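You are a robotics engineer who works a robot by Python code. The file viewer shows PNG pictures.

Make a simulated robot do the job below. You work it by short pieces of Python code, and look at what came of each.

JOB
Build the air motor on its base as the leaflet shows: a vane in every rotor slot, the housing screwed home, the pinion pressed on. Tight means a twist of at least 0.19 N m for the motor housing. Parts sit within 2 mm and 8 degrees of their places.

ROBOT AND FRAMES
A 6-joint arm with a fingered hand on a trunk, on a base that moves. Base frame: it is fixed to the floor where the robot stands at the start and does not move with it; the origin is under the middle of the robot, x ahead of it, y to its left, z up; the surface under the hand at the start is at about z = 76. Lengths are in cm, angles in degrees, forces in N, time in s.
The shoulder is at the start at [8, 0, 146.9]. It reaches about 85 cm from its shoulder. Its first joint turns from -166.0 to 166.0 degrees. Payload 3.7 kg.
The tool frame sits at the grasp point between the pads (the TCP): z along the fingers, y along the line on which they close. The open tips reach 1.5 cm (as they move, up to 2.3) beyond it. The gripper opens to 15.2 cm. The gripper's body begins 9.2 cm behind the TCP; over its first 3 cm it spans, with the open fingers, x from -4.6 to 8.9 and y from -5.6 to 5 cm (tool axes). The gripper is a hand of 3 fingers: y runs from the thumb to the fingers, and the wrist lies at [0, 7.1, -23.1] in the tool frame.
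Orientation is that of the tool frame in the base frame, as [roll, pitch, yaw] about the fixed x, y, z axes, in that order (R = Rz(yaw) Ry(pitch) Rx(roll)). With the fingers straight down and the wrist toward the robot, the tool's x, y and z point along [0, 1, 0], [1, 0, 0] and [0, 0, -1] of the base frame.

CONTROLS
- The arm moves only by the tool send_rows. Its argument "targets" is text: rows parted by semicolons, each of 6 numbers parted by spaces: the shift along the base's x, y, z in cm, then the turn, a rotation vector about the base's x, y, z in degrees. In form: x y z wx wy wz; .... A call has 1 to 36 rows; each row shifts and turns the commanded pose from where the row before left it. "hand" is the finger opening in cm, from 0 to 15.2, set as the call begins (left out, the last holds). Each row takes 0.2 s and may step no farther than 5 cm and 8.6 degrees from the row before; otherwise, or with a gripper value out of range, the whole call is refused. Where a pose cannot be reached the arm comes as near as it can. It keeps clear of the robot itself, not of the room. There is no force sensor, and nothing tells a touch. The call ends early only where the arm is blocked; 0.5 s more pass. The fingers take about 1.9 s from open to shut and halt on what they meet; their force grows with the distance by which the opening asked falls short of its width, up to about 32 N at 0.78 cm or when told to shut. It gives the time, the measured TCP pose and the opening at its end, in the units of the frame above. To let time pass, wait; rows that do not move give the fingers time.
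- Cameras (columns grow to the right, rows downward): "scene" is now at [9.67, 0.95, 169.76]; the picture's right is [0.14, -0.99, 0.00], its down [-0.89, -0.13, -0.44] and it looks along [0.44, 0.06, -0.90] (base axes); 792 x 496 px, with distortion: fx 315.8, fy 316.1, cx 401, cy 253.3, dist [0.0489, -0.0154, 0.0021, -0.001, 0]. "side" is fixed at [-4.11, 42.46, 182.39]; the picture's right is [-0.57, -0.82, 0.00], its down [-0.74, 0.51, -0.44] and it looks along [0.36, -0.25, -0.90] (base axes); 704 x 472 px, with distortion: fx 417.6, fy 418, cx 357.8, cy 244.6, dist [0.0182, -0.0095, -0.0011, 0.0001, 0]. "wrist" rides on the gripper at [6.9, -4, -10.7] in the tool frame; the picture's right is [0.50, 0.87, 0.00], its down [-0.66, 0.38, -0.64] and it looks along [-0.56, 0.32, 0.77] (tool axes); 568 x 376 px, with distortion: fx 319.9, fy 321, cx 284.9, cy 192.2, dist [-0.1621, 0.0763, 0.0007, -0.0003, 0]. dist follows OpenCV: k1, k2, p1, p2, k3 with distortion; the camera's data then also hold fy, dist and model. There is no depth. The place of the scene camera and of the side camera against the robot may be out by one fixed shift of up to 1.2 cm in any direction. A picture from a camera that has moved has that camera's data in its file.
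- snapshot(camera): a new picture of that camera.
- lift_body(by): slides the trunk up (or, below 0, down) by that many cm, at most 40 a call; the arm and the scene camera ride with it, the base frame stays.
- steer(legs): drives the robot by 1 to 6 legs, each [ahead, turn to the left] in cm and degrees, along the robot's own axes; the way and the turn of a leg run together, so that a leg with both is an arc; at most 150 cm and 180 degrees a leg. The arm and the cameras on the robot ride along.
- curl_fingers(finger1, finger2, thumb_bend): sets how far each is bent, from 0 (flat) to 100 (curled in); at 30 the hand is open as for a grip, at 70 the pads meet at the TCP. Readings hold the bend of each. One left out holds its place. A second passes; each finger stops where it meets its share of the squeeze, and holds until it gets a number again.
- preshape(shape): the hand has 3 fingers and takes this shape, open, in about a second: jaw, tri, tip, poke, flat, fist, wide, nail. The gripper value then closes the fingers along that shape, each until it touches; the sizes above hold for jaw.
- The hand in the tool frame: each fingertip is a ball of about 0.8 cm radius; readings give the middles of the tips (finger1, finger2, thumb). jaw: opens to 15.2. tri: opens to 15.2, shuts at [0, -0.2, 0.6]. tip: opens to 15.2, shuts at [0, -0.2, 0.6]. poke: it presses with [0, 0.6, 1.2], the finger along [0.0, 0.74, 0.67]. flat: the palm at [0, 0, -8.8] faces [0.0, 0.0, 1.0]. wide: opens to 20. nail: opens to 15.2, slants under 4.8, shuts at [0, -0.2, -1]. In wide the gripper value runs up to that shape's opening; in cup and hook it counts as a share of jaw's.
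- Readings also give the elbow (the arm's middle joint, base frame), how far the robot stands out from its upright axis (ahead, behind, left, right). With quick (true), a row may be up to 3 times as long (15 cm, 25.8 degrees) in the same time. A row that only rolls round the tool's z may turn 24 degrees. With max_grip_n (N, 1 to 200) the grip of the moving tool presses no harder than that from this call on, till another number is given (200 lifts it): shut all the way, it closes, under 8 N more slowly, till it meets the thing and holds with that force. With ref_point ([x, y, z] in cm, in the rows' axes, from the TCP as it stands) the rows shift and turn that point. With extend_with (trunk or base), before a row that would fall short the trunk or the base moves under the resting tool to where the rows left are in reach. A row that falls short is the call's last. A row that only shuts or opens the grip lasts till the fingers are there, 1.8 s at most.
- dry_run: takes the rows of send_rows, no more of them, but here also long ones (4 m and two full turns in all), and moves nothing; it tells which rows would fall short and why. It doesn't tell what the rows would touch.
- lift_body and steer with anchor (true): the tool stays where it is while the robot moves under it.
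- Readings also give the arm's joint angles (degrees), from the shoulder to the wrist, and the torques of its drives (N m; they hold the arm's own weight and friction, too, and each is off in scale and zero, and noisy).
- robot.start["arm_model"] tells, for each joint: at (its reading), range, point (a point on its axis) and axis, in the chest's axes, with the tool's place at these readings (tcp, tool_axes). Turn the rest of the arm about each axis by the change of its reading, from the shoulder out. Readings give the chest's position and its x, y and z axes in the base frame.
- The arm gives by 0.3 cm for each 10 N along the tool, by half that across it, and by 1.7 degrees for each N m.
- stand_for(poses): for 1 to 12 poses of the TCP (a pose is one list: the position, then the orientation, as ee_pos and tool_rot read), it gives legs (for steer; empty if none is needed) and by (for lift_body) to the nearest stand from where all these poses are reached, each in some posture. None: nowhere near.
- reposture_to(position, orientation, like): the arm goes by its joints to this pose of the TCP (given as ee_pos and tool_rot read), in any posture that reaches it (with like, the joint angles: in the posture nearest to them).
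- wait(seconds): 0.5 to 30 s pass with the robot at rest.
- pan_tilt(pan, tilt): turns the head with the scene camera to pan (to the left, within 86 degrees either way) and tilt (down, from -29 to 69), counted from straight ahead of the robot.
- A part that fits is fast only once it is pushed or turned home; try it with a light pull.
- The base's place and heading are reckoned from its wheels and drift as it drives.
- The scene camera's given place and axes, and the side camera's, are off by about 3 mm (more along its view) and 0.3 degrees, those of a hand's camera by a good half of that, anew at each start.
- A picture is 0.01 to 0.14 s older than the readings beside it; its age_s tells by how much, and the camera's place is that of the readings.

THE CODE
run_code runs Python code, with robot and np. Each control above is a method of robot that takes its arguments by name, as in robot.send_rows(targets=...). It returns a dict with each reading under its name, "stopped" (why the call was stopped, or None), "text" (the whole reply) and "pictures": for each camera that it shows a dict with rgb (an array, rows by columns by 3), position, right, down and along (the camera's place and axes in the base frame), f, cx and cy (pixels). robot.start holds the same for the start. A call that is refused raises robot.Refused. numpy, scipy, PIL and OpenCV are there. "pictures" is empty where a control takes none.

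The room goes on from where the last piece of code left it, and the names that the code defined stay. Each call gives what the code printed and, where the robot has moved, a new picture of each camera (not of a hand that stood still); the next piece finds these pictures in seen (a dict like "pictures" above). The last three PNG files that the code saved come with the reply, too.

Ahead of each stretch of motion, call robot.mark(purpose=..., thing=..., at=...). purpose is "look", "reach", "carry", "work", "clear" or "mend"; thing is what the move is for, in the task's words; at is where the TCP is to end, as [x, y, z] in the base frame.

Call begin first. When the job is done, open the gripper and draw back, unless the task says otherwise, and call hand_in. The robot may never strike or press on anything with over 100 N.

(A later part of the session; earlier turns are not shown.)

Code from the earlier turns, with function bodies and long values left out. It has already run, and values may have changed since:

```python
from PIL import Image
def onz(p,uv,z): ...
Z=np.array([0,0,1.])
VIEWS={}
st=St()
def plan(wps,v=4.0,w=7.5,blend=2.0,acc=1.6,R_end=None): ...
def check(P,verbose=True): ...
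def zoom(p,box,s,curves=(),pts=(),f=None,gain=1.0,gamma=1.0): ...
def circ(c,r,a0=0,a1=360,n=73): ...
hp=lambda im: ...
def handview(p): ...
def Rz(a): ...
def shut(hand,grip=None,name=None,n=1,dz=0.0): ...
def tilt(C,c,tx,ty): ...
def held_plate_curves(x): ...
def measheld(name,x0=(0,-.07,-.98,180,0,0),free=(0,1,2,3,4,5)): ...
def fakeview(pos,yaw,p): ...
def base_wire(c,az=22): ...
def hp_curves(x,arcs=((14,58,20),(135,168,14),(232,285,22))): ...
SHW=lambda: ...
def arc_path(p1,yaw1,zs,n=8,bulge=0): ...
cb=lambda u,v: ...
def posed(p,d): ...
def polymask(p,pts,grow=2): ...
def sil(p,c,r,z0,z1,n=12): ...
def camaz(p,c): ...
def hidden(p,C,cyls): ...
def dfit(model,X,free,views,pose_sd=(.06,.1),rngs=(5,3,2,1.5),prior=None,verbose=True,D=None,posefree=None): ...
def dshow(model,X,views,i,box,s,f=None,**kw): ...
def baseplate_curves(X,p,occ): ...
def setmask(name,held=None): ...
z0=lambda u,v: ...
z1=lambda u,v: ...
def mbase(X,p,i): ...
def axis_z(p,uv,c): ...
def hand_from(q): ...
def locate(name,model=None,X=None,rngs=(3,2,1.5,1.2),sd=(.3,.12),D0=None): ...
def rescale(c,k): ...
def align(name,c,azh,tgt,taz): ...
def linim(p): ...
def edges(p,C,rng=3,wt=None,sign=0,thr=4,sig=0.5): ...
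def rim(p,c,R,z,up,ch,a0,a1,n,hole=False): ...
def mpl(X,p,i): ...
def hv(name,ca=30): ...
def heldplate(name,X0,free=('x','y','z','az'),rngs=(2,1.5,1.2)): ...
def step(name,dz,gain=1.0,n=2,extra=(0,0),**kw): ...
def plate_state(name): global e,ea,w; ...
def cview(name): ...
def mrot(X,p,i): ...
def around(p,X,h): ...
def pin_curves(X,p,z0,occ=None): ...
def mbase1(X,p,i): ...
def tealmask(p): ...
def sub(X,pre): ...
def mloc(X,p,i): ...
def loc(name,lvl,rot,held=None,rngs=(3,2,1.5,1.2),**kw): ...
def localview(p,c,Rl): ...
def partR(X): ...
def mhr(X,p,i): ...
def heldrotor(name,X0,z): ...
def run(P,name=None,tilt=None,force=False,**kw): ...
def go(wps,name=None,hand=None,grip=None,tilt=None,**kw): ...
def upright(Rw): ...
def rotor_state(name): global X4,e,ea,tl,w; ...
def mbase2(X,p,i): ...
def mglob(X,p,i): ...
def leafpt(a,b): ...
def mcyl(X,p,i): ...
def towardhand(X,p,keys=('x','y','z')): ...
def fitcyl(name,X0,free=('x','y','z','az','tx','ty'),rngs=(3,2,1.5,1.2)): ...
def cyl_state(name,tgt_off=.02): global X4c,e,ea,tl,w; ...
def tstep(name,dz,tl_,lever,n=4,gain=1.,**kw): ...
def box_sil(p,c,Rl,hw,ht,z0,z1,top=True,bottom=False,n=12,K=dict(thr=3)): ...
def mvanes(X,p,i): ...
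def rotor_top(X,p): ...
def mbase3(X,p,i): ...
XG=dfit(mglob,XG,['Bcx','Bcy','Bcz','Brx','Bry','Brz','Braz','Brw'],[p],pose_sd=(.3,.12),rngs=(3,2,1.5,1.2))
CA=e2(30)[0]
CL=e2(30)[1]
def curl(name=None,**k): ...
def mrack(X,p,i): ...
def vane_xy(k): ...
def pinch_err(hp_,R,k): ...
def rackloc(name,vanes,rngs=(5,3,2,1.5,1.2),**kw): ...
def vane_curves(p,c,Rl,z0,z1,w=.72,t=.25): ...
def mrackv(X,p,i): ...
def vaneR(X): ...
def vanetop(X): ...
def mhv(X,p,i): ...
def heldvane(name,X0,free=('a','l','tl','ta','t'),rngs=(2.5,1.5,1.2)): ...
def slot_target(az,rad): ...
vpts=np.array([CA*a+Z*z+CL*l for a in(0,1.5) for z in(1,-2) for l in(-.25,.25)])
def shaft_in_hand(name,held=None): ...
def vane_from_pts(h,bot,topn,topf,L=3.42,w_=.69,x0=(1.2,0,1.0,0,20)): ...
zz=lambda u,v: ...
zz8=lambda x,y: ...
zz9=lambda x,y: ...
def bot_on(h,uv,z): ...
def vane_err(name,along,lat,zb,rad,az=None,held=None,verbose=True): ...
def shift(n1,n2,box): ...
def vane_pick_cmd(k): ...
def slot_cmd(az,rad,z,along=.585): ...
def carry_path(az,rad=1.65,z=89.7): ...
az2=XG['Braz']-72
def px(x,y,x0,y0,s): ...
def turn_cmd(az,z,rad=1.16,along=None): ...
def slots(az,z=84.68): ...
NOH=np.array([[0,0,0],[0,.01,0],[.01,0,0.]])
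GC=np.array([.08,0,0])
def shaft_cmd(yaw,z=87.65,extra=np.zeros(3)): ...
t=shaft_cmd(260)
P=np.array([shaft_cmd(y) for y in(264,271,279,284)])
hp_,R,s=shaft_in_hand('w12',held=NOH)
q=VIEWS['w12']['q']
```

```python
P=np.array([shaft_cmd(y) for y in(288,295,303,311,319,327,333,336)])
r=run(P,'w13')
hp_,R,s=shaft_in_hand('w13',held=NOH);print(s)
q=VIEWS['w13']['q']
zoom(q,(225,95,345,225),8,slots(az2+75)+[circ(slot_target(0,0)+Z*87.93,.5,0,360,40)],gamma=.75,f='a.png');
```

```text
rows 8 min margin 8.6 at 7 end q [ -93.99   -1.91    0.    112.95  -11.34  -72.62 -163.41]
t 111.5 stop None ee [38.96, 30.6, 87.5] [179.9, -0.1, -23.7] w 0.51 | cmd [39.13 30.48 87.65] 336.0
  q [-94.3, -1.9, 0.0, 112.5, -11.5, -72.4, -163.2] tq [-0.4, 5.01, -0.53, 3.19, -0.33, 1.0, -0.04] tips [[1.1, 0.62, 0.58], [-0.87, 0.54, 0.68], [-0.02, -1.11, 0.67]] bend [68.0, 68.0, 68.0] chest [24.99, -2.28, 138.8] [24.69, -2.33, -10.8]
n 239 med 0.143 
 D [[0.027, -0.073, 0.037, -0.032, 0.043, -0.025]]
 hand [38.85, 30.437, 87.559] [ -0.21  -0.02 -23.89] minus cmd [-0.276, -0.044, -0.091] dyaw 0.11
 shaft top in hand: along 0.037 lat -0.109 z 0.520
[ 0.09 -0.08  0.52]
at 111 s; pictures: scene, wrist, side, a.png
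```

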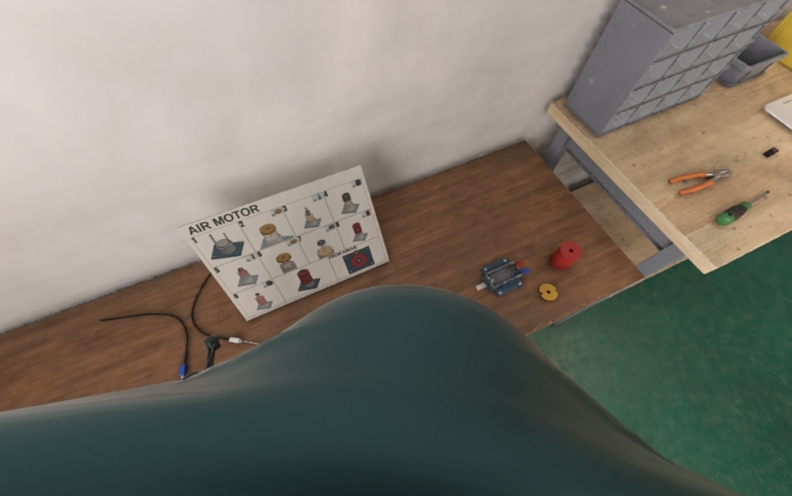

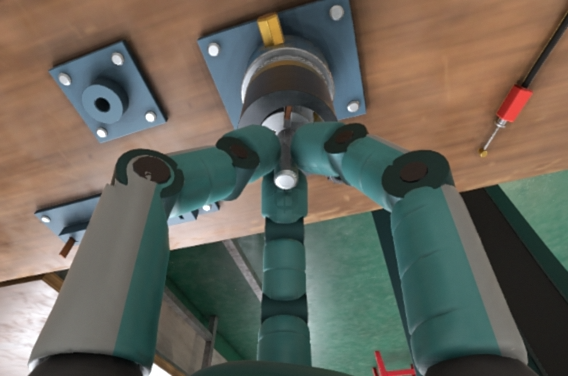

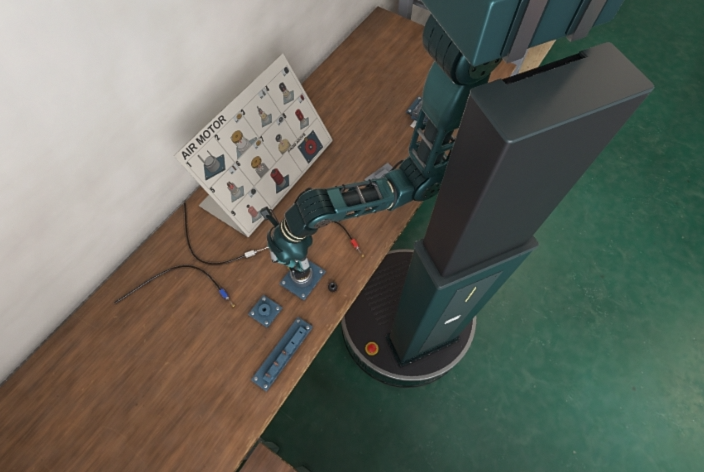

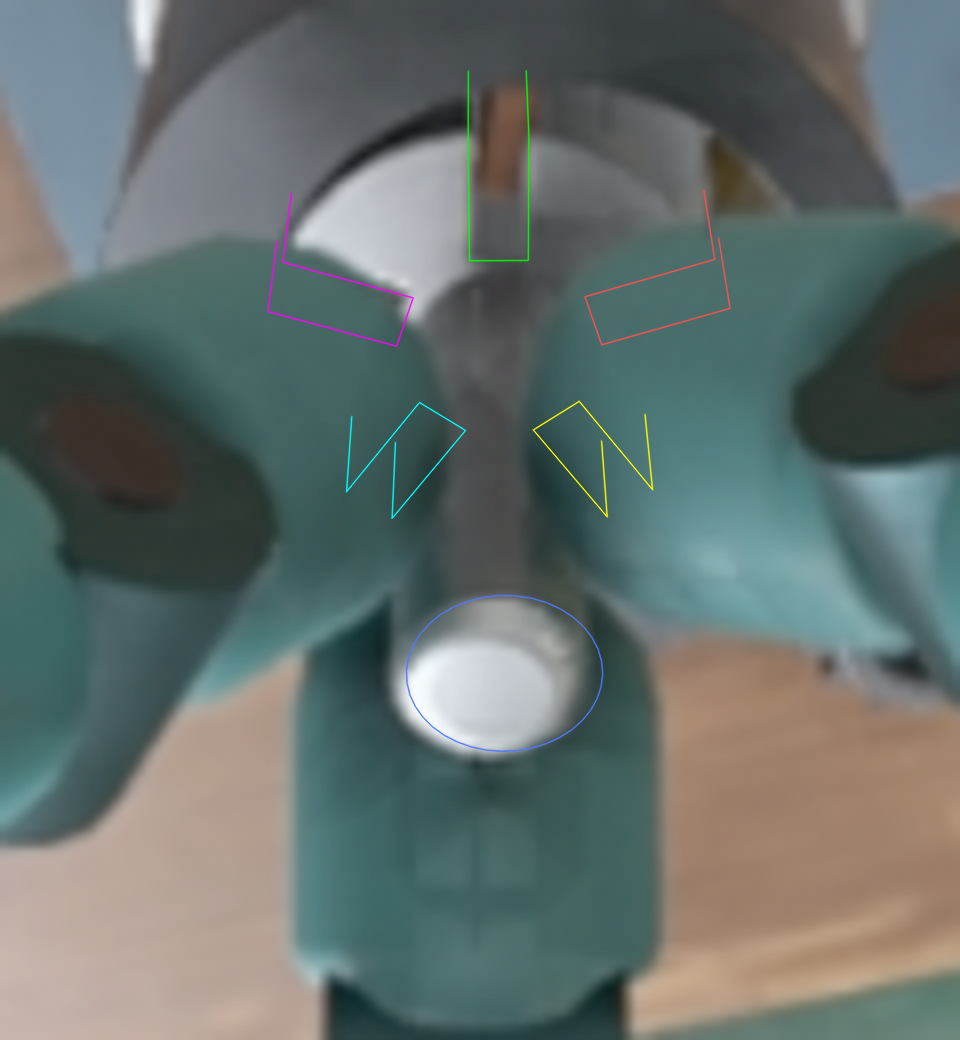

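```python
robot.mark(purpose='clear',thing='rotor shaft',at=[39.1,30.5,91])
r=curl('w14',finger1=66,finger2=50,thumb_bend=66)
XG['Braz']=az2+74.5
def rotorfit(name,full,held=NOH,free=('Braz','Brx','Bry')):
    p=setmask(name,held);p['lvl']=3;p['rot']=False;X=dict(XG);X['Bfull']=full
    X=dfit(mglob,X,list(free),[p],pose_sd=(.3,.12),rngs=(3,2,1.5,1.2));p['q']=posed(p,dfit.D[0]);return X
X=rotorfit('w14',())
q=VIEWS['w14']['q']
zoom(q,(225,95,345,225),8,slots(X['Braz'])+[circ(slot_target(0,0)+Z*87.93,.5,0,360,40)],gamma=.75,f='a.png');
```

```text
t 112.7 stop None ee [38.95, 30.59, 87.51] [179.9, -0.1, -23.9] w 1.24 | cmd [39.13 30.48 87.65] 336.0
  q [-94.4, -1.9, 0.0, 112.5, -11.6, -72.4, -163.2] tq [-0.16, 4.99, -0.57, 3.06, -0.18, 0.76, -0.03] tips [[1.36, 0.79, 0.67], [-2.54, 1.48, 0.5], [0.0, -1.62, 0.6]] bend [66.0, 59.0, 65.0] chest [24.98, -2.29, 138.8] [24.69, -2.33, -10.8]
n 281 med 0.126 Braz=5.336(0.544) Brx=-0.004(0.010) Bry=0.029(0.011)
 D [[0.024, -0.075, 0.042, -0.03, 0.022, 0.03]]
at 113 s; pictures: scene, wrist, side, a.png
```

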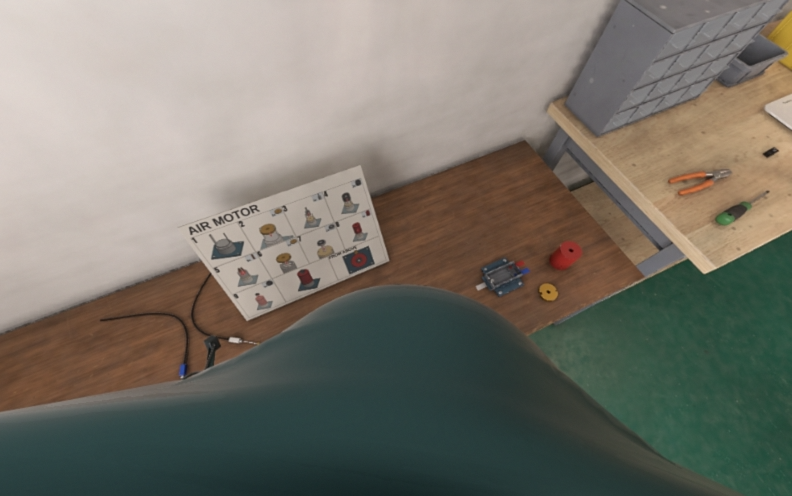

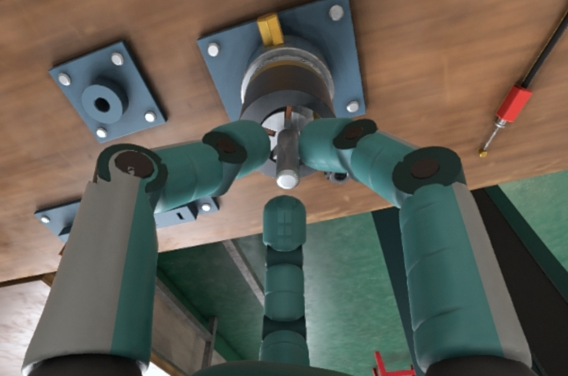

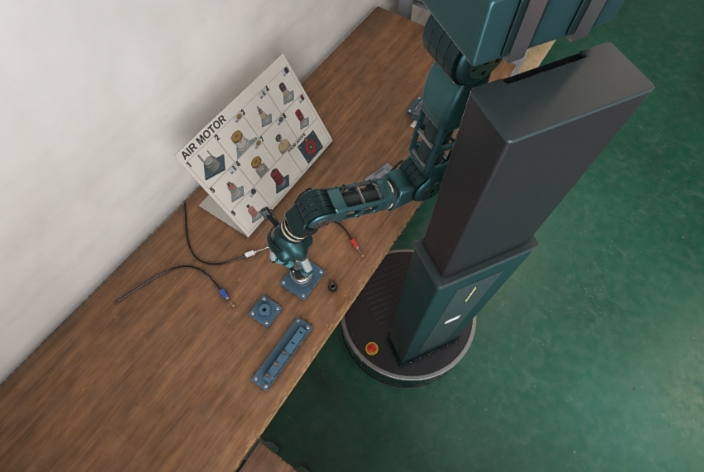

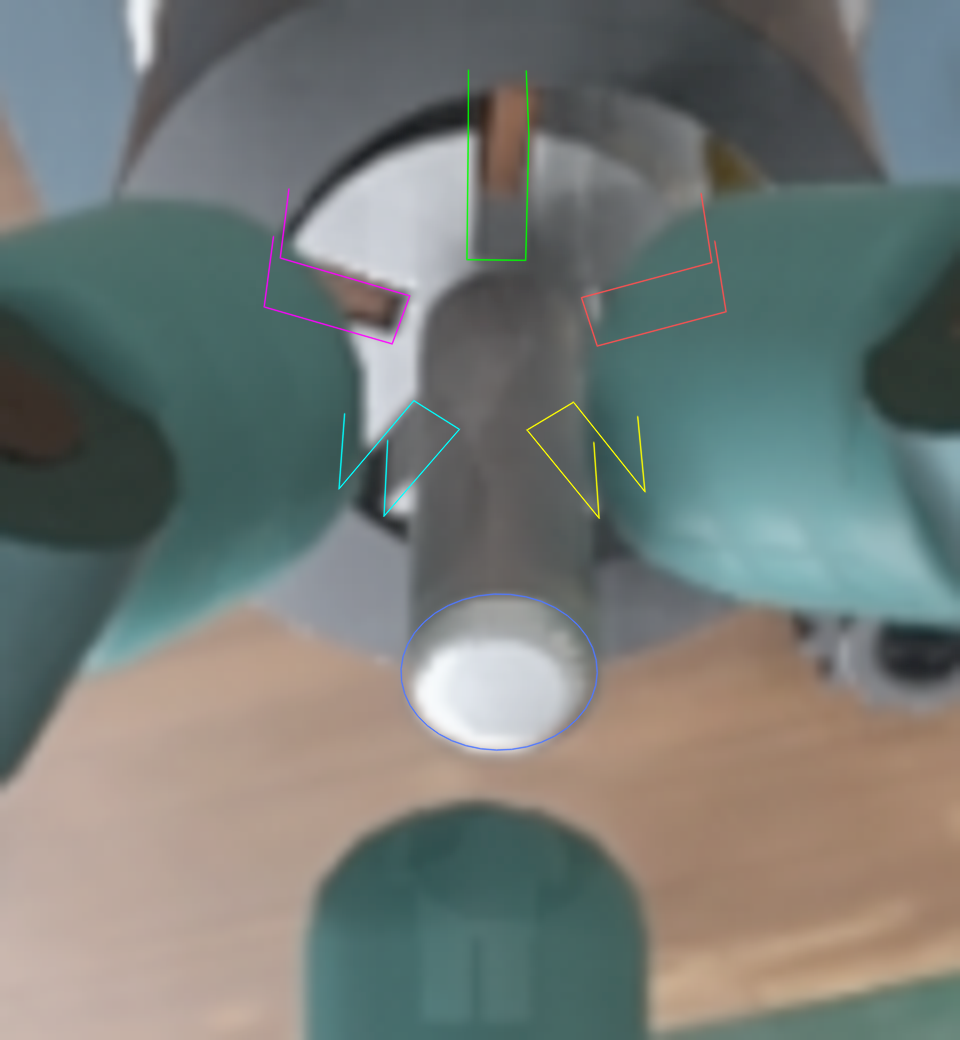

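```python
XG['Braz']=4.8;XG['Brx']=-0.015;XG['Bry']=0.035
OFFR=np.array([-0.265,-0.13,-0.09]);PINCH=np.array([0.49,0.275,-0.2])
def reach_vane(k,name):
    t=vane_pick_cmd(k)
    robot.mark(purpose='reach',thing='vane %d'%(k+1),at=t.round(1).tolist())
    W=[(st.p[0],st.p[1],91.8,st.yaw),(*(t[:2]*.55+st.p[:2]*.45),91,345),(t[0],t[1],85.5,352.1),(t[0],t[1],t[2]+1.9,352.1)]
    P=plan(W,blend=1.6,v=3.5,acc=1.3);P=np.vstack([P]+[[*t[:2],t[2]+d,352.1] for d in(1.2,.55,0)])
    r=run(P,name)
    hp_,R=rackloc(name,list(range(k,5)));return pinch_err(hp_,R,k)
e,ea=reach_vane(2,'x1')
zoom(hv('x1'),(215,85,355,200),7,f='a.png',gamma=.7);
```

```text
rows 14 min margin 7.3 at 1 end q [-115.37   23.56    0.     61.78  -18.8   -49.07 -150.02]
t 116.0 stop None ee [23.0, 44.53, 80.24] [-180.0, -0.2, -8.0] w 1.24 | cmd [23.23 44.5  80.24] 352.1
  q [-115.8, 24.0, 0.0, 60.8, -19.6, -48.8, -148.9] tq [-0.15, 10.65, -0.36, 2.91, -0.33, 0.82, 0.01] tips [[1.36, 0.79, 0.67], [-4.0, 2.25, 0.6], [0.0, -1.62, 0.6]] bend [66.0, 50.0, 65.0] chest [24.97, -2.29, 138.8] [24.69, -2.33, -10.8]
n 156 med 0.158 
 D [[0.091, 0.02, -0.026, -0.104, -0.058, -0.037]]
 hand [22.861, 44.458, 80.088] [-0.12 -0.12 -8.24] minus cmd [-0.367, -0.038, -0.157] dyaw -0.34
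 vane top in hand: along 0.623 lat -0.127 z -0.134 move [ 0.1  -0.09  0.07] az err 0.24
at 116 s; pictures: scene, wrist, side, a.png
```

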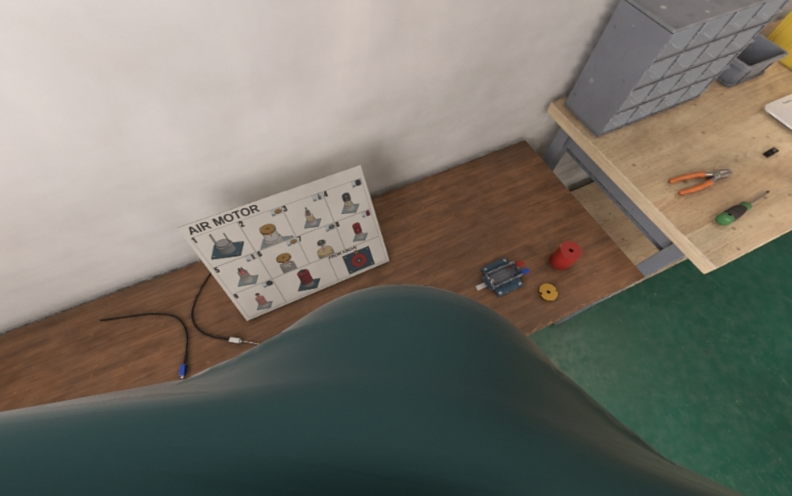

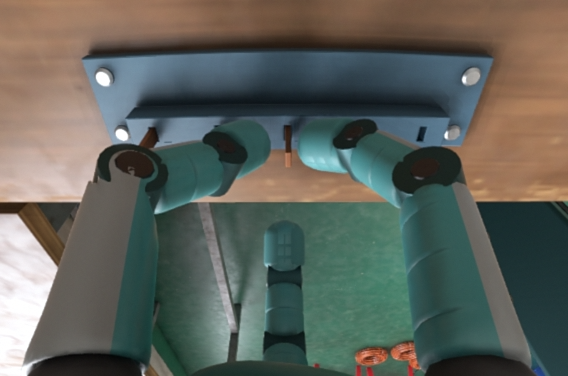

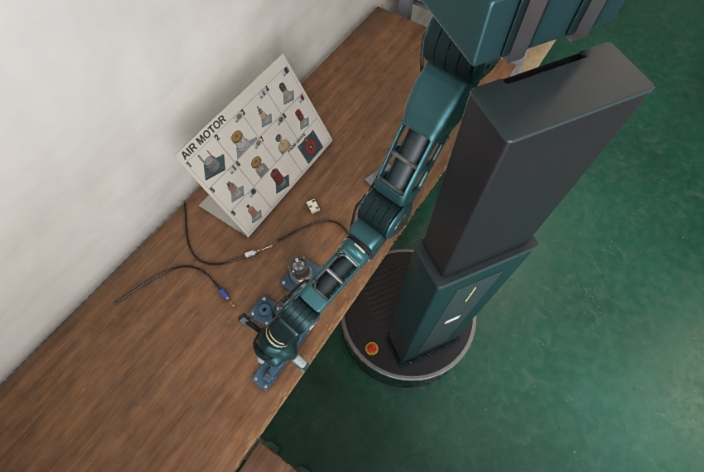

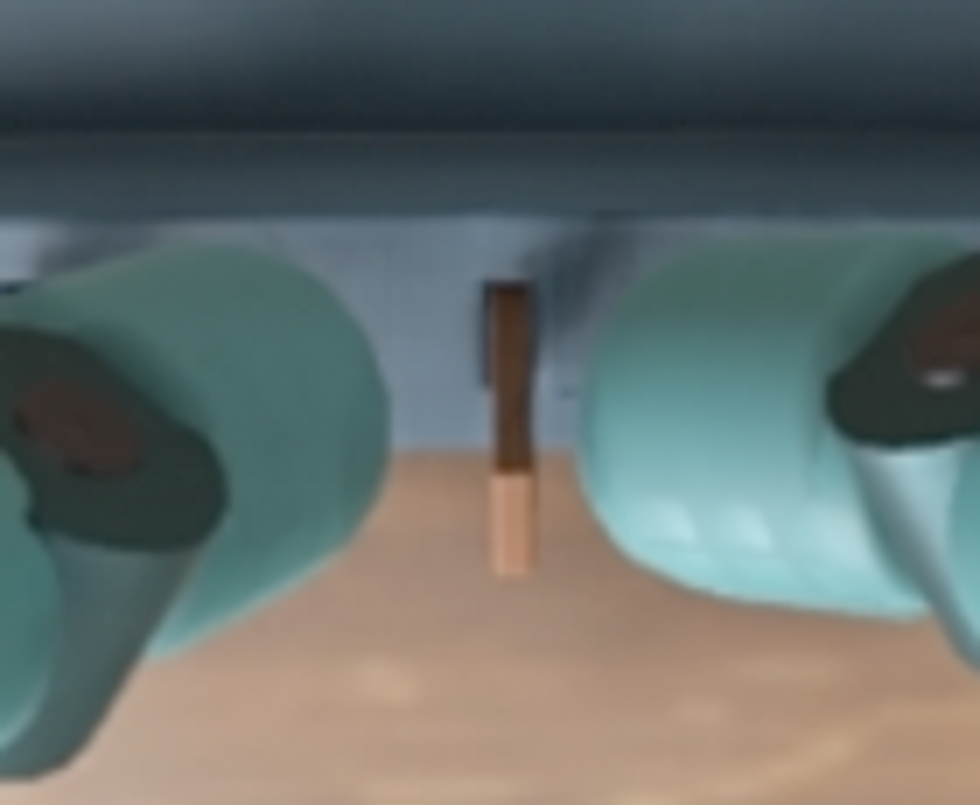

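```python
e=e*[1,1,0];ea=0
r=step('x2',0,n=1)
hp_,R=rackloc('x2',[2,3,4]);e,ea=pinch_err(hp_,R,2)
if np.abs(e[:2]).max()<.1:
    r=curl('x3',finger1=69.4,thumb_bend=69.4)
    hp_,R=rackloc('x3',[3,4]);e,ea=pinch_err(hp_,R,2)
    Image.fromarray(np.hstack([zoom(hv(n),(255,85,315,200),9,gamma=.7) for n in('w3','x3')])).save('b.png')
    print('thumb',shift('w3','x3',(228,143,258,168)),'f1',shift('w3','x3',(318,133,348,153)))
```

```text
rows 1 min margin 21.8 at 0 end q [-115.25   23.31    0.     62.19  -18.67  -49.18 -150.24]
t 116.4 stop None ee [23.04, 44.42, 80.19] [-180.0, -0.1, -8.0] w 1.24 | cmd [23.33 44.41 80.24] 352.1
  q [-115.7, 23.7, 0.0, 61.1, -19.5, -48.9, -149.1] tq [-0.33, 10.23, -0.39, 3.29, -0.25, 0.63, -0.04] tips [[1.36, 0.79, 0.67], [-4.0, 2.25, 0.6], [0.0, -1.62, 0.6]] bend [66.0, 50.0, 65.0] chest [24.98, -2.28, 138.8] [24.69, -2.33, -10.8]
n 153 med 0.143 
 D [[0.022, -0.012, -0.103, -0.092, -0.035, -0.105]]
 hand [22.964, 44.38, 80.05] [-0.09 -0.19 -8.24] minus cmd [-0.365, -0.027, -0.195] dyaw -0.34
 vane top in hand: along 0.556 lat -0.017 z -0.097 move [-0.   -0.01  0.1 ] az err 0.24
t 117.7 stop None ee [23.03, 44.42, 80.19] [-180.0, -0.1, -8.0] w 0.25 | cmd [23.33 44.41 80.24] 352.1
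  q [-115.7, 23.7, 0.0, 61.1, -19.5, -48.9, -149.1] tq [-0.34, 10.45, -0.38, 3.05, -0.26, 0.68, -0.04] tips [[0.85, 0.49, 0.59], [-4.0, 2.25, 0.6], [0.04, -0.99, 0.54]] bend [69.0, 50.0, 68.0] chest [24.97, -2.29, 138.8] [24.69, -2.33, -10.8]
n 149 med 0.154 
 D [[0.029, -0.003, -0.103, -0.139, -0.018, -0.086]]
 hand [22.953, 44.376, 80.053] [-0.14 -0.19 -8.2 ] minus cmd [-0.376, -0.031, -0.192] dyaw -0.30
 vane top in hand: along 0.567 lat -0.017 z -0.099 move [ 0.01 -0.01  0.1 ] az err 0.20
thumb (array([-0.87,  0.02]), 1.0) f1 (array([-0.63,  0.84]), 0.99)
at 118 s; pictures: scene, wrist, side, b.png
```

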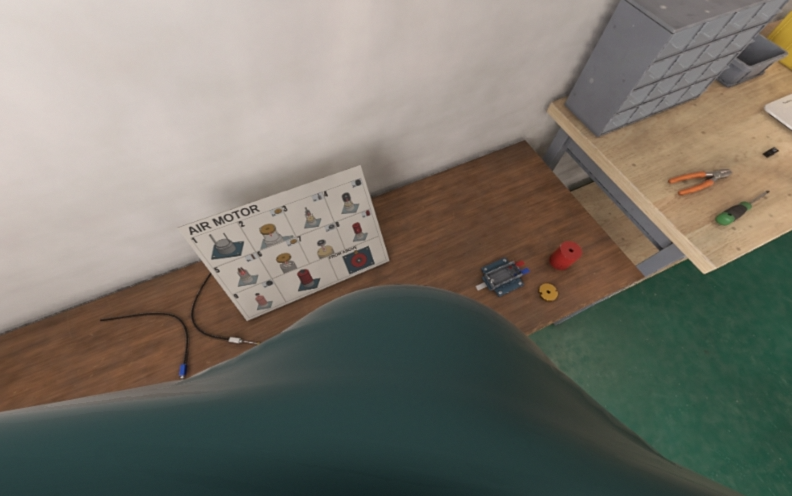

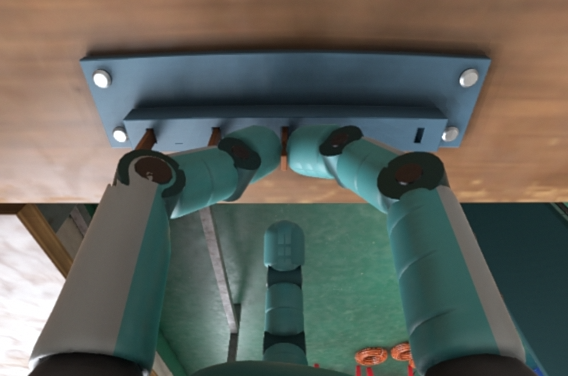

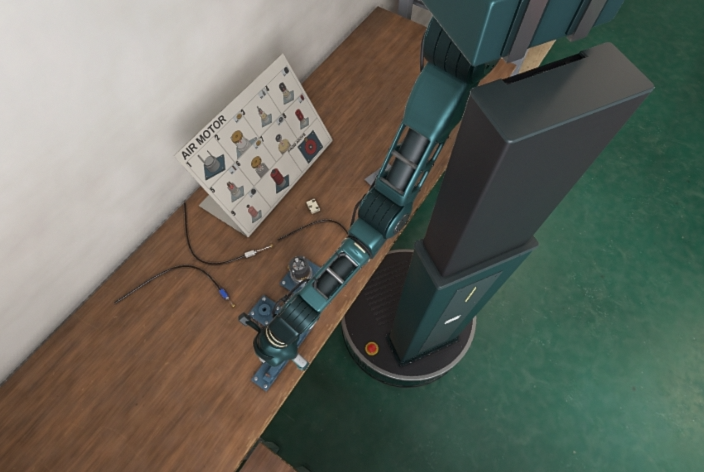

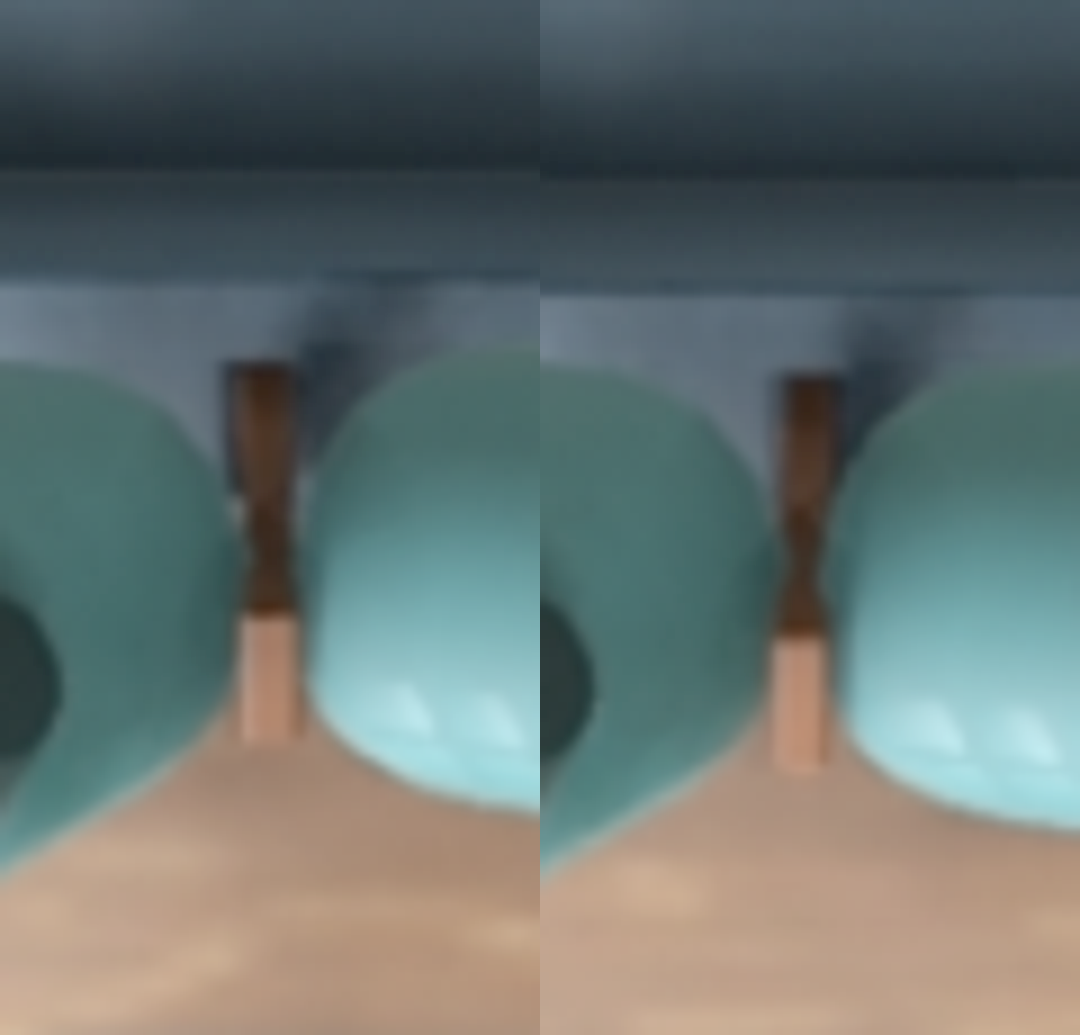

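```python
az3=XG['Braz']-72
P=plan(carry_path(az3,z=89.55),blend=1.2,v=3.5,w=8,acc=1.0);check(P)
robot.mark(purpose='carry',thing='vane 3',at=slot_cmd(az3,1.1,87.6).round(1).tolist())
r=run(P,'x4')
X=rotorfit('x4',(0,1),held=vpts);hp_,R=hand_from(VIEWS['x4']['q']);print(hp_-st.p)
q=VIEWS['x4']['q']
Image.fromarray(np.hstack([zoom(q,(268,95,302,175),14,gamma=.7),zoom(q,(268,95,302,175),14,slots(az3),gamma=.7)])).save('b.png')
```

```text
rows 16 min margin 2.8 at 15 end q [-101.39    8.55    0.    104.51  -43.5  -112.22  -99.89]
rows 16 min margin 2.8 at 15 end q [-101.39    8.55    0.    104.51  -43.5  -112.22  -99.89]
t 121.3 stop None ee [39.47, 29.12, 89.55] [179.6, 0.2, -97.3] w 0.33 | cmd [39.61 29.28 89.55] 262.8
  q [-101.6, 8.4, 0.0, 104.5, -43.2, -112.4, -99.4] tq [-0.42, 7.29, -0.51, 2.56, -0.48, 0.26, -0.06] tips [[0.85, 0.49, 0.59], [-4.0, 2.25, 0.6], [0.04, -0.99, 0.54]] bend [69.0, 50.0, 69.0] chest [24.98, -2.33, 138.8] [24.69, -2.33, -10.8]
n 216 med 0.120 Braz=4.009(1.412) Brx=0.022(0.019) Bry=0.081(0.014)
 D [[-0.044, 0.076, 0.009, 0.034, -0.035, -0.016]]
[-0.35 -0.06 -0.01]
at 121 s; pictures: scene, wrist, side, b.png
```

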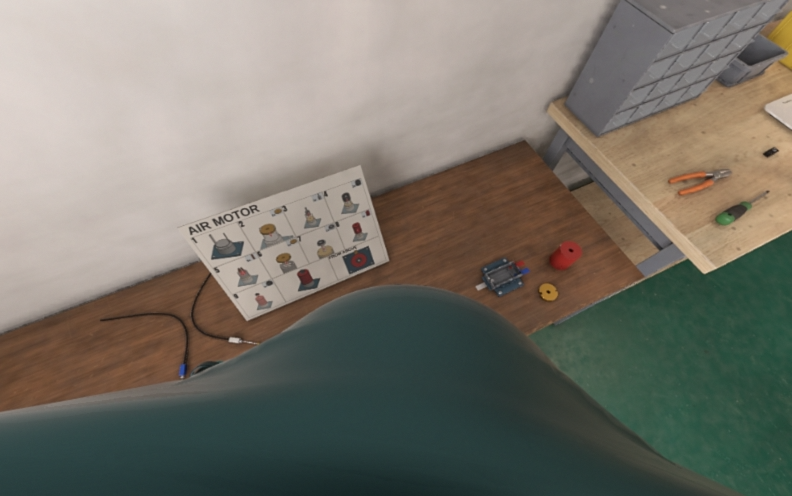

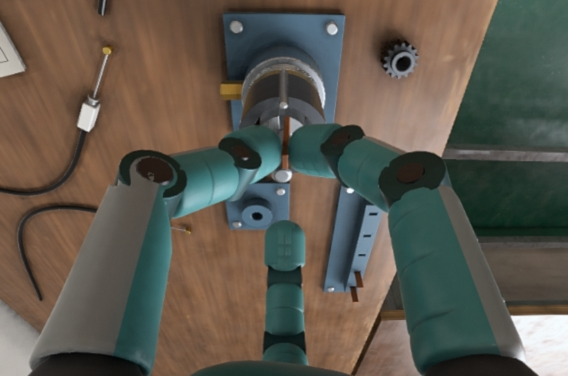

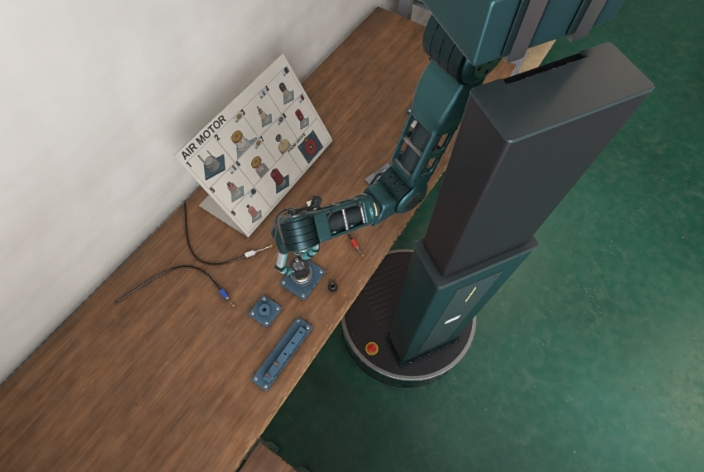

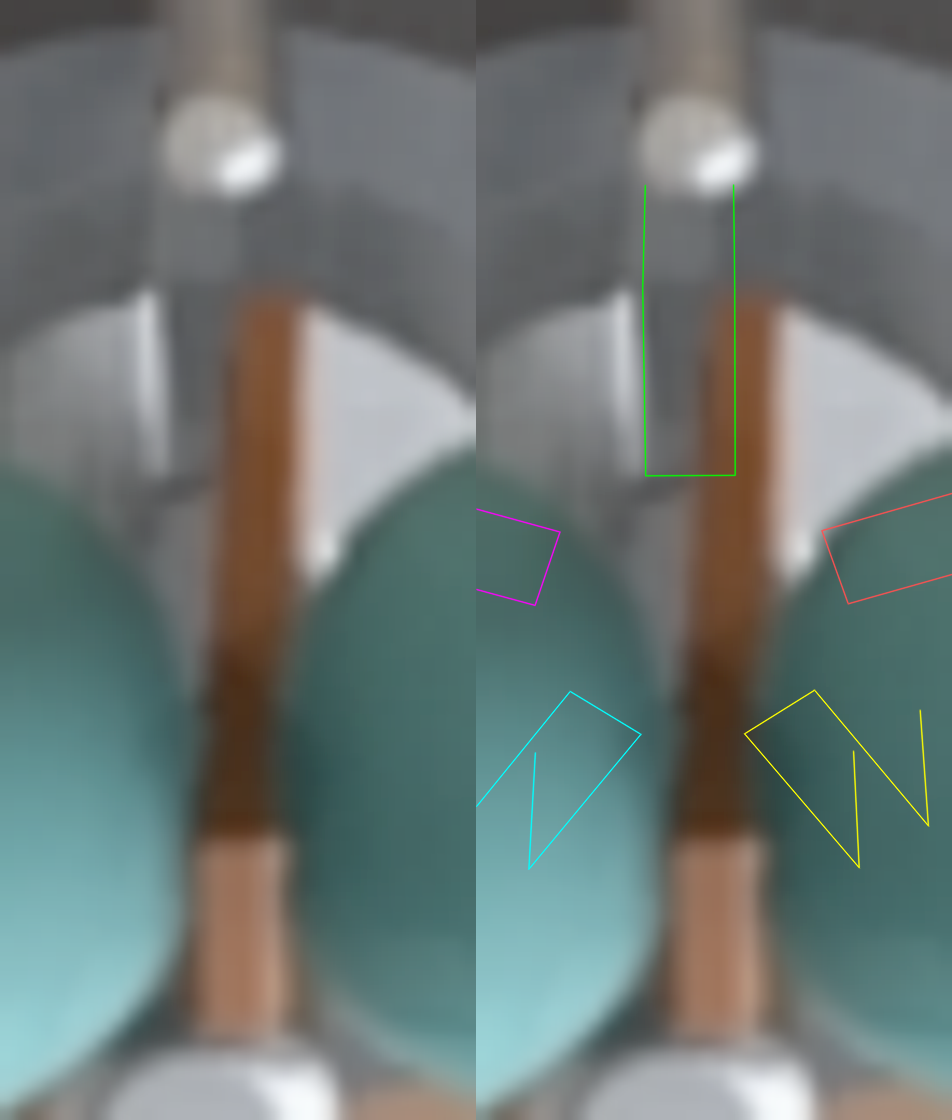

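```python
h=hv('x4');FZ=-3.52;ft=onz(h,px(272,293,268,95,14),FZ);tp=onz(h,px(243,835,268,95,14),-.1);print('foot out edge',ft@CA,ft@CL,'top',tp@CA,tp@CL)
FA,FL=ft@CA-.345,ft@CL
az3=-65.9;XG['Braz']=az3+72
e,ea=vane_err('x4',FA,FL,FZ,1.14,az=az3)
r=step('x5',-1.15,n=3)
e,ea=vane_err('x5',FA,FL,FZ,1.14,az=az3)
q=VIEWS['x5']['q']
Image.fromarray(np.hstack([zoom(q,(268,95,302,175),14,gamma=.7),zoom(q,(268,95,302,175),14,slots(az3),gamma=.7)])).save('b.png')
```

```text
foot out edge 0.9322388929593308 -0.10084010377898453 top 0.9251205861116389 0.00023260270647118992
n 217 med 0.130 
 D [[-0.044, 0.072, 0.003, 0.044, -0.035, -0.017]]
 hand [39.264, 29.223, 89.538] [ -0.24   0.15 -97.43] minus cmd [-0.347, -0.061, -0.012] dyaw -0.23
 foot z 86.015  err radial -0.567 lateral 0.255 az 1.53
rows 3 min margin 4.1 at 0 end q [-101.43    8.84    0.    101.54  -42.64 -109.32  -99.02]
t 122.3 stop None ee [39.35, 29.75, 88.35] [179.7, 0.0, -95.6] w 0.33 | cmd [39.61 29.91 88.4 ] 264.3
  q [-101.6, 8.7, 0.0, 101.6, -42.2, -109.3, -98.7] tq [-0.41, 6.33, -0.47, 2.93, -0.57, 0.18, -0.01] tips [[0.85, 0.49, 0.59], [-4.0, 2.25, 0.6], [0.04, -0.99, 0.54]] bend [69.0, 50.0, 69.0] chest [24.98, -2.3, 138.8] [24.69, -2.33, -10.8]
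n 192 med 0.130 
 D [[-0.103, -0.097, -0.041, 0.034, -0.083, 0.013]]
 hand [39.294, 29.842, 88.374] [ -0.29   0.12 -95.71] minus cmd [-0.319, -0.064, -0.026] dyaw -0.04
 foot z 84.852  err radial -0.018 lateral -0.039 az -0.19
at 122 s; pictures: scene, wrist, side, b.png
```

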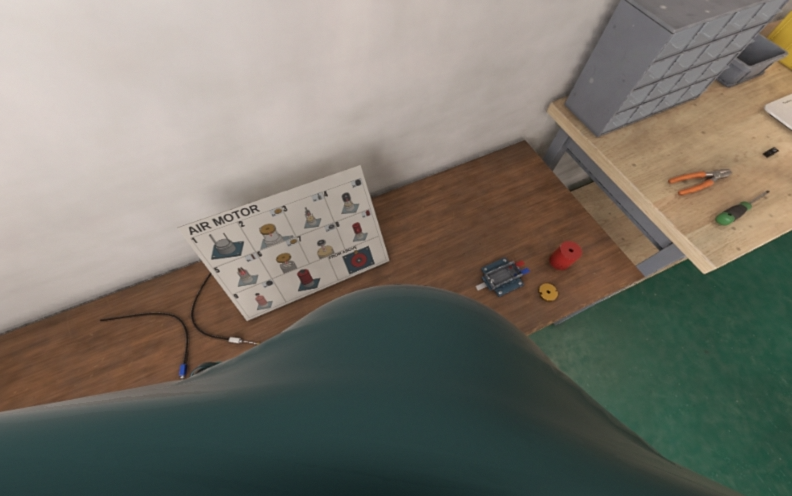

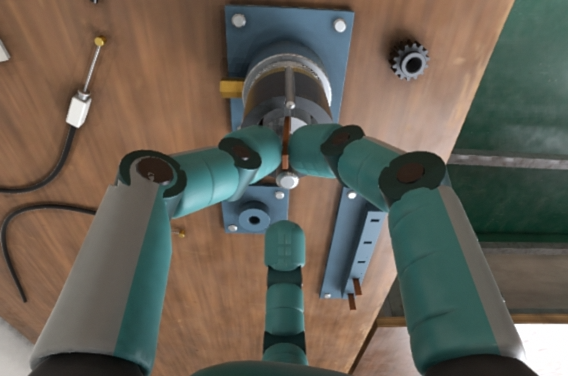

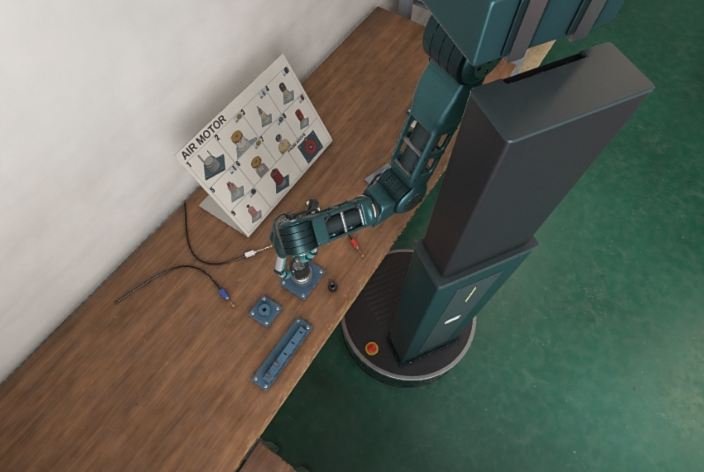

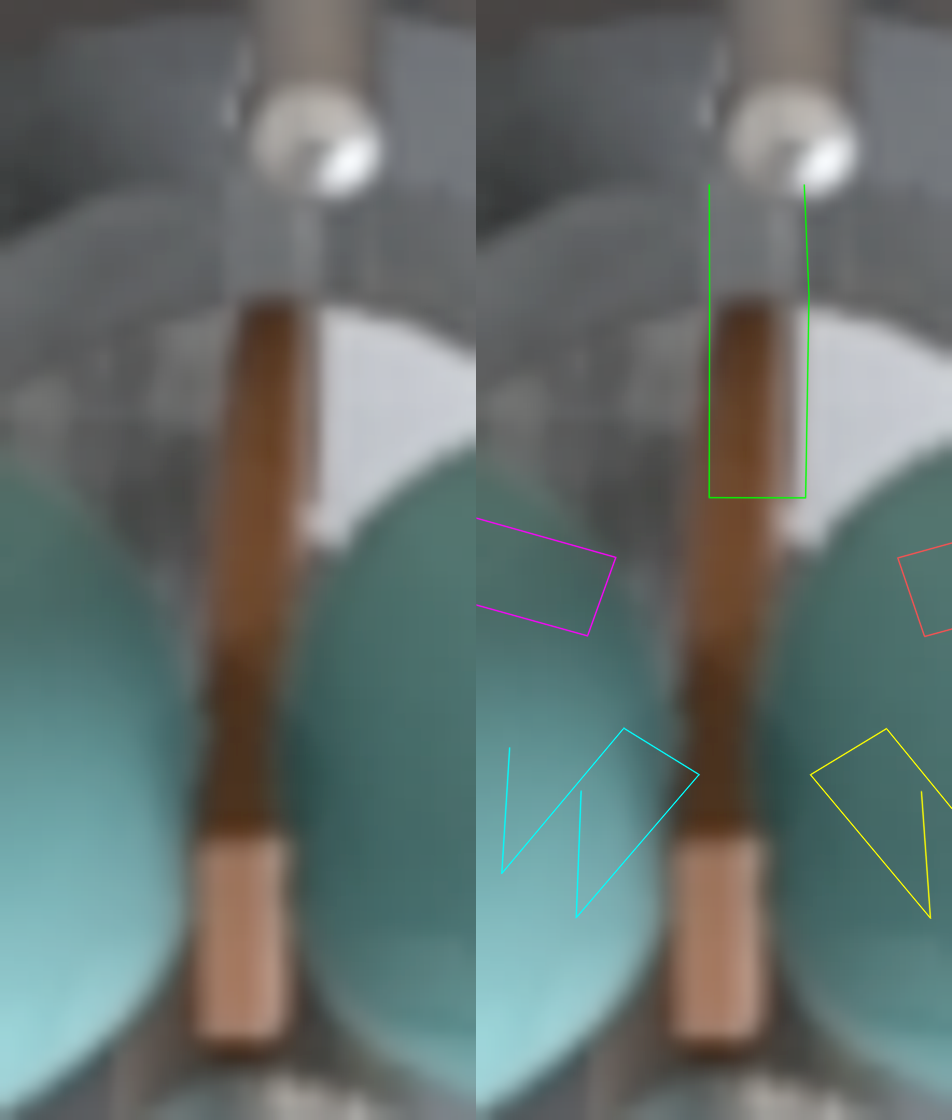

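```python
e=np.zeros(3);ea=0
r=step('x6',-0.75,n=4)
e,ea=vane_err('x6',FA,FL,FZ,1.14,az=az3)
Image.fromarray(np.hstack([zoom(hv(n),(268,95,302,175),13,gamma=.7) for n in('x5','x6')])).save('b.png')
```

```text
rows 4 min margin 6.0 at 0 end q [-101.43    8.54    0.    100.29  -42.28 -108.17  -97.91]
t 123.3 stop None ee [39.67, 29.86, 87.54] [179.7, 0.0, -95.6] w 0.33 | cmd [39.61 29.91 87.65] 264.3
  q [-101.4, 8.4, 0.0, 100.3, -41.9, -108.1, -97.8] tq [0.0, 6.28, -0.38, 2.61, -0.52, 0.27, 0.01] tips [[0.85, 0.49, 0.59], [-4.0, 2.25, 0.6], [0.04, -0.99, 0.54]] bend [69.0, 50.0, 69.0] chest [24.97, -2.29, 138.8] [24.69, -2.33, -10.8]
n 184 med 0.135 
 D [[-0.005, 0.079, 0.159, 0.08, -0.197, -0.055]]
 hand [39.395, 29.85, 87.684] [ -0.2    0.09 -95.68] minus cmd [-0.218, -0.056, 0.034] dyaw -0.01
 foot z 84.163  err radial -0.056 lateral -0.138 az -0.22
at 123 s; pictures: scene, wrist, side, b.png
```

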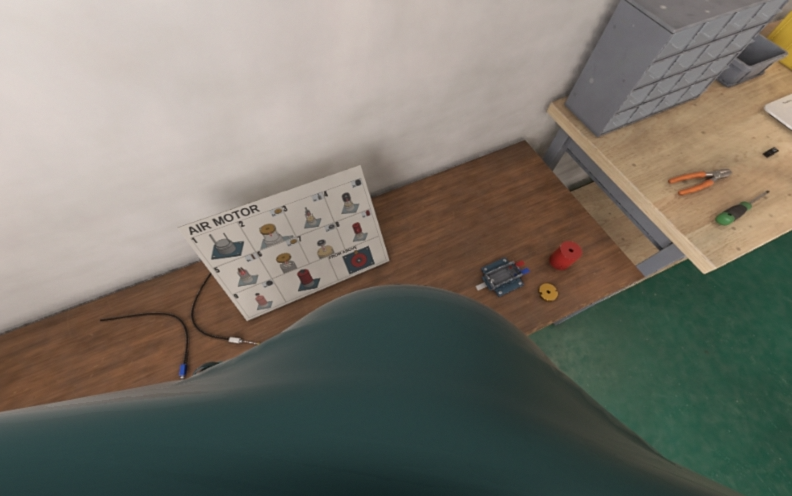

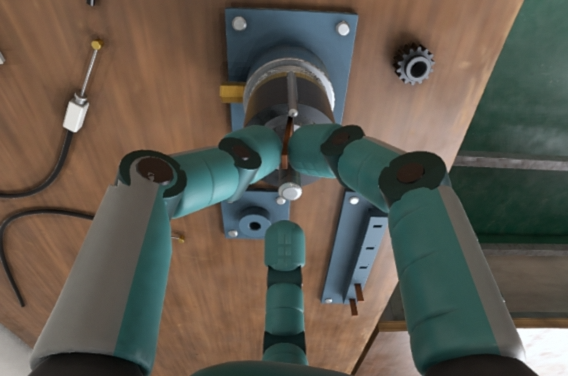

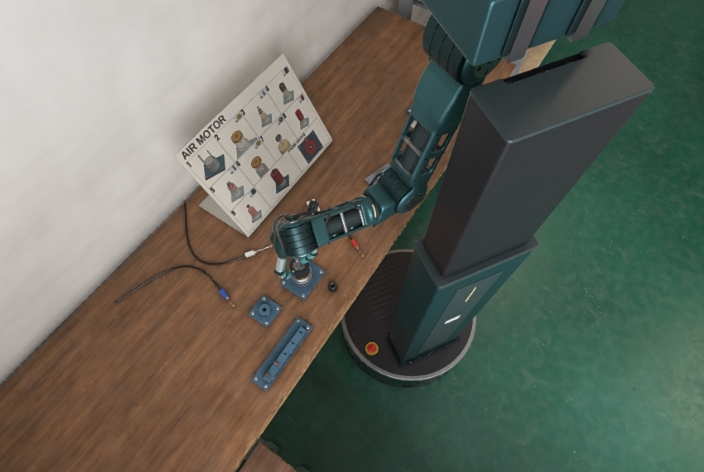

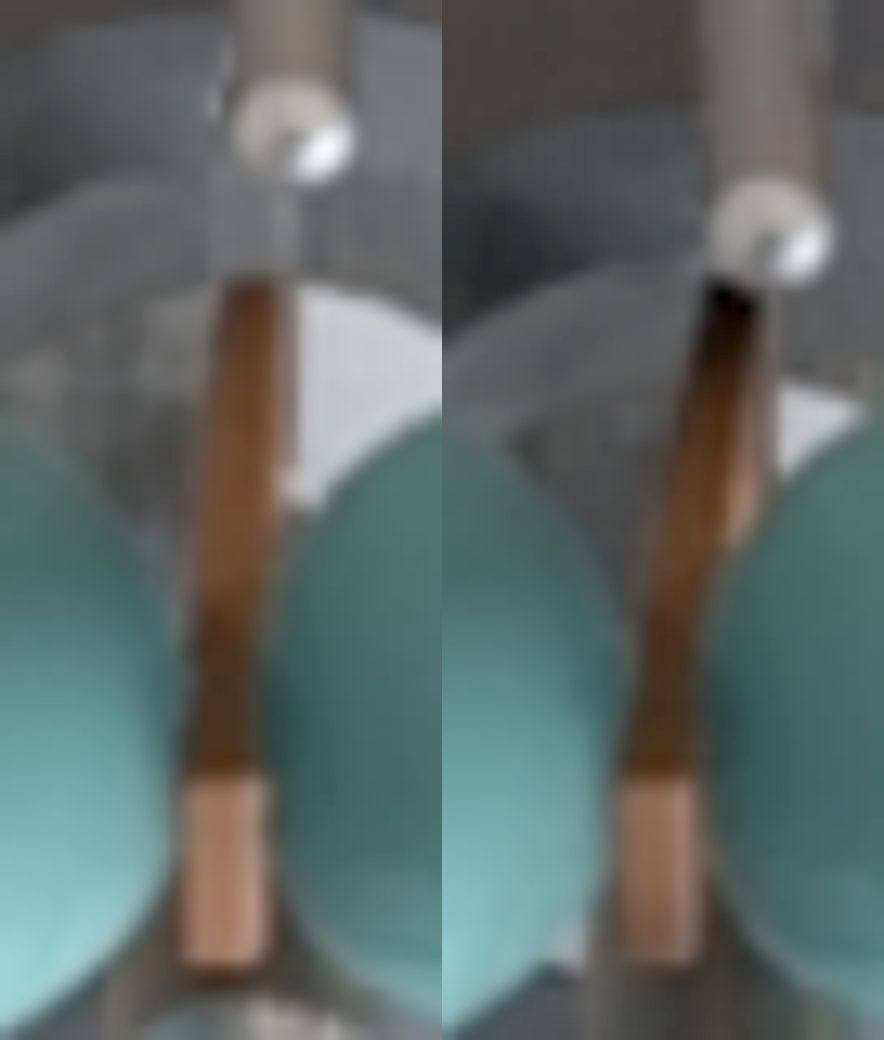

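```python
robot.mark(purpose='clear',thing='vane 3',at=st.p.round(1).tolist())
r=curl('x7',finger1=65.5,finger2=62.5,thumb_bend=65.5)
X=rotorfit('x7',(0,1,4))
q=VIEWS['x7']['q']
Image.fromarray(np.hstack([zoom(q,(255,100,320,210),9,gamma=.75),zoom(q,(255,100,320,210),9,slots(az3),gamma=.75)])).save('a.png')
```

```text
t 124.4 stop None ee [39.67, 29.86, 87.55] [179.7, 0.0, -95.7] w 1.54 | cmd [39.61 29.91 87.65] 264.3
  q [-101.4, 8.4, 0.0, 100.3, -41.9, -108.1, -97.8] tq [-0.22, 6.9, -0.53, 2.7, -0.58, 0.14, -0.04] tips [[1.48, 0.88, 0.64], [-2.08, 1.2, 0.62], [0.0, -1.85, 0.64]] bend [65.0, 61.0, 65.0] chest [24.97, -2.29, 138.8] [24.69, -2.33, -10.8]
n 238 med 0.114 Braz=5.048(1.006) Brx=0.025(0.012) Bry=0.097(0.012)
 D [[0.043, 0.086, 0.152, 0.062, -0.086, -0.017]]
at 124 s; pictures: scene, wrist, side, a.png
```

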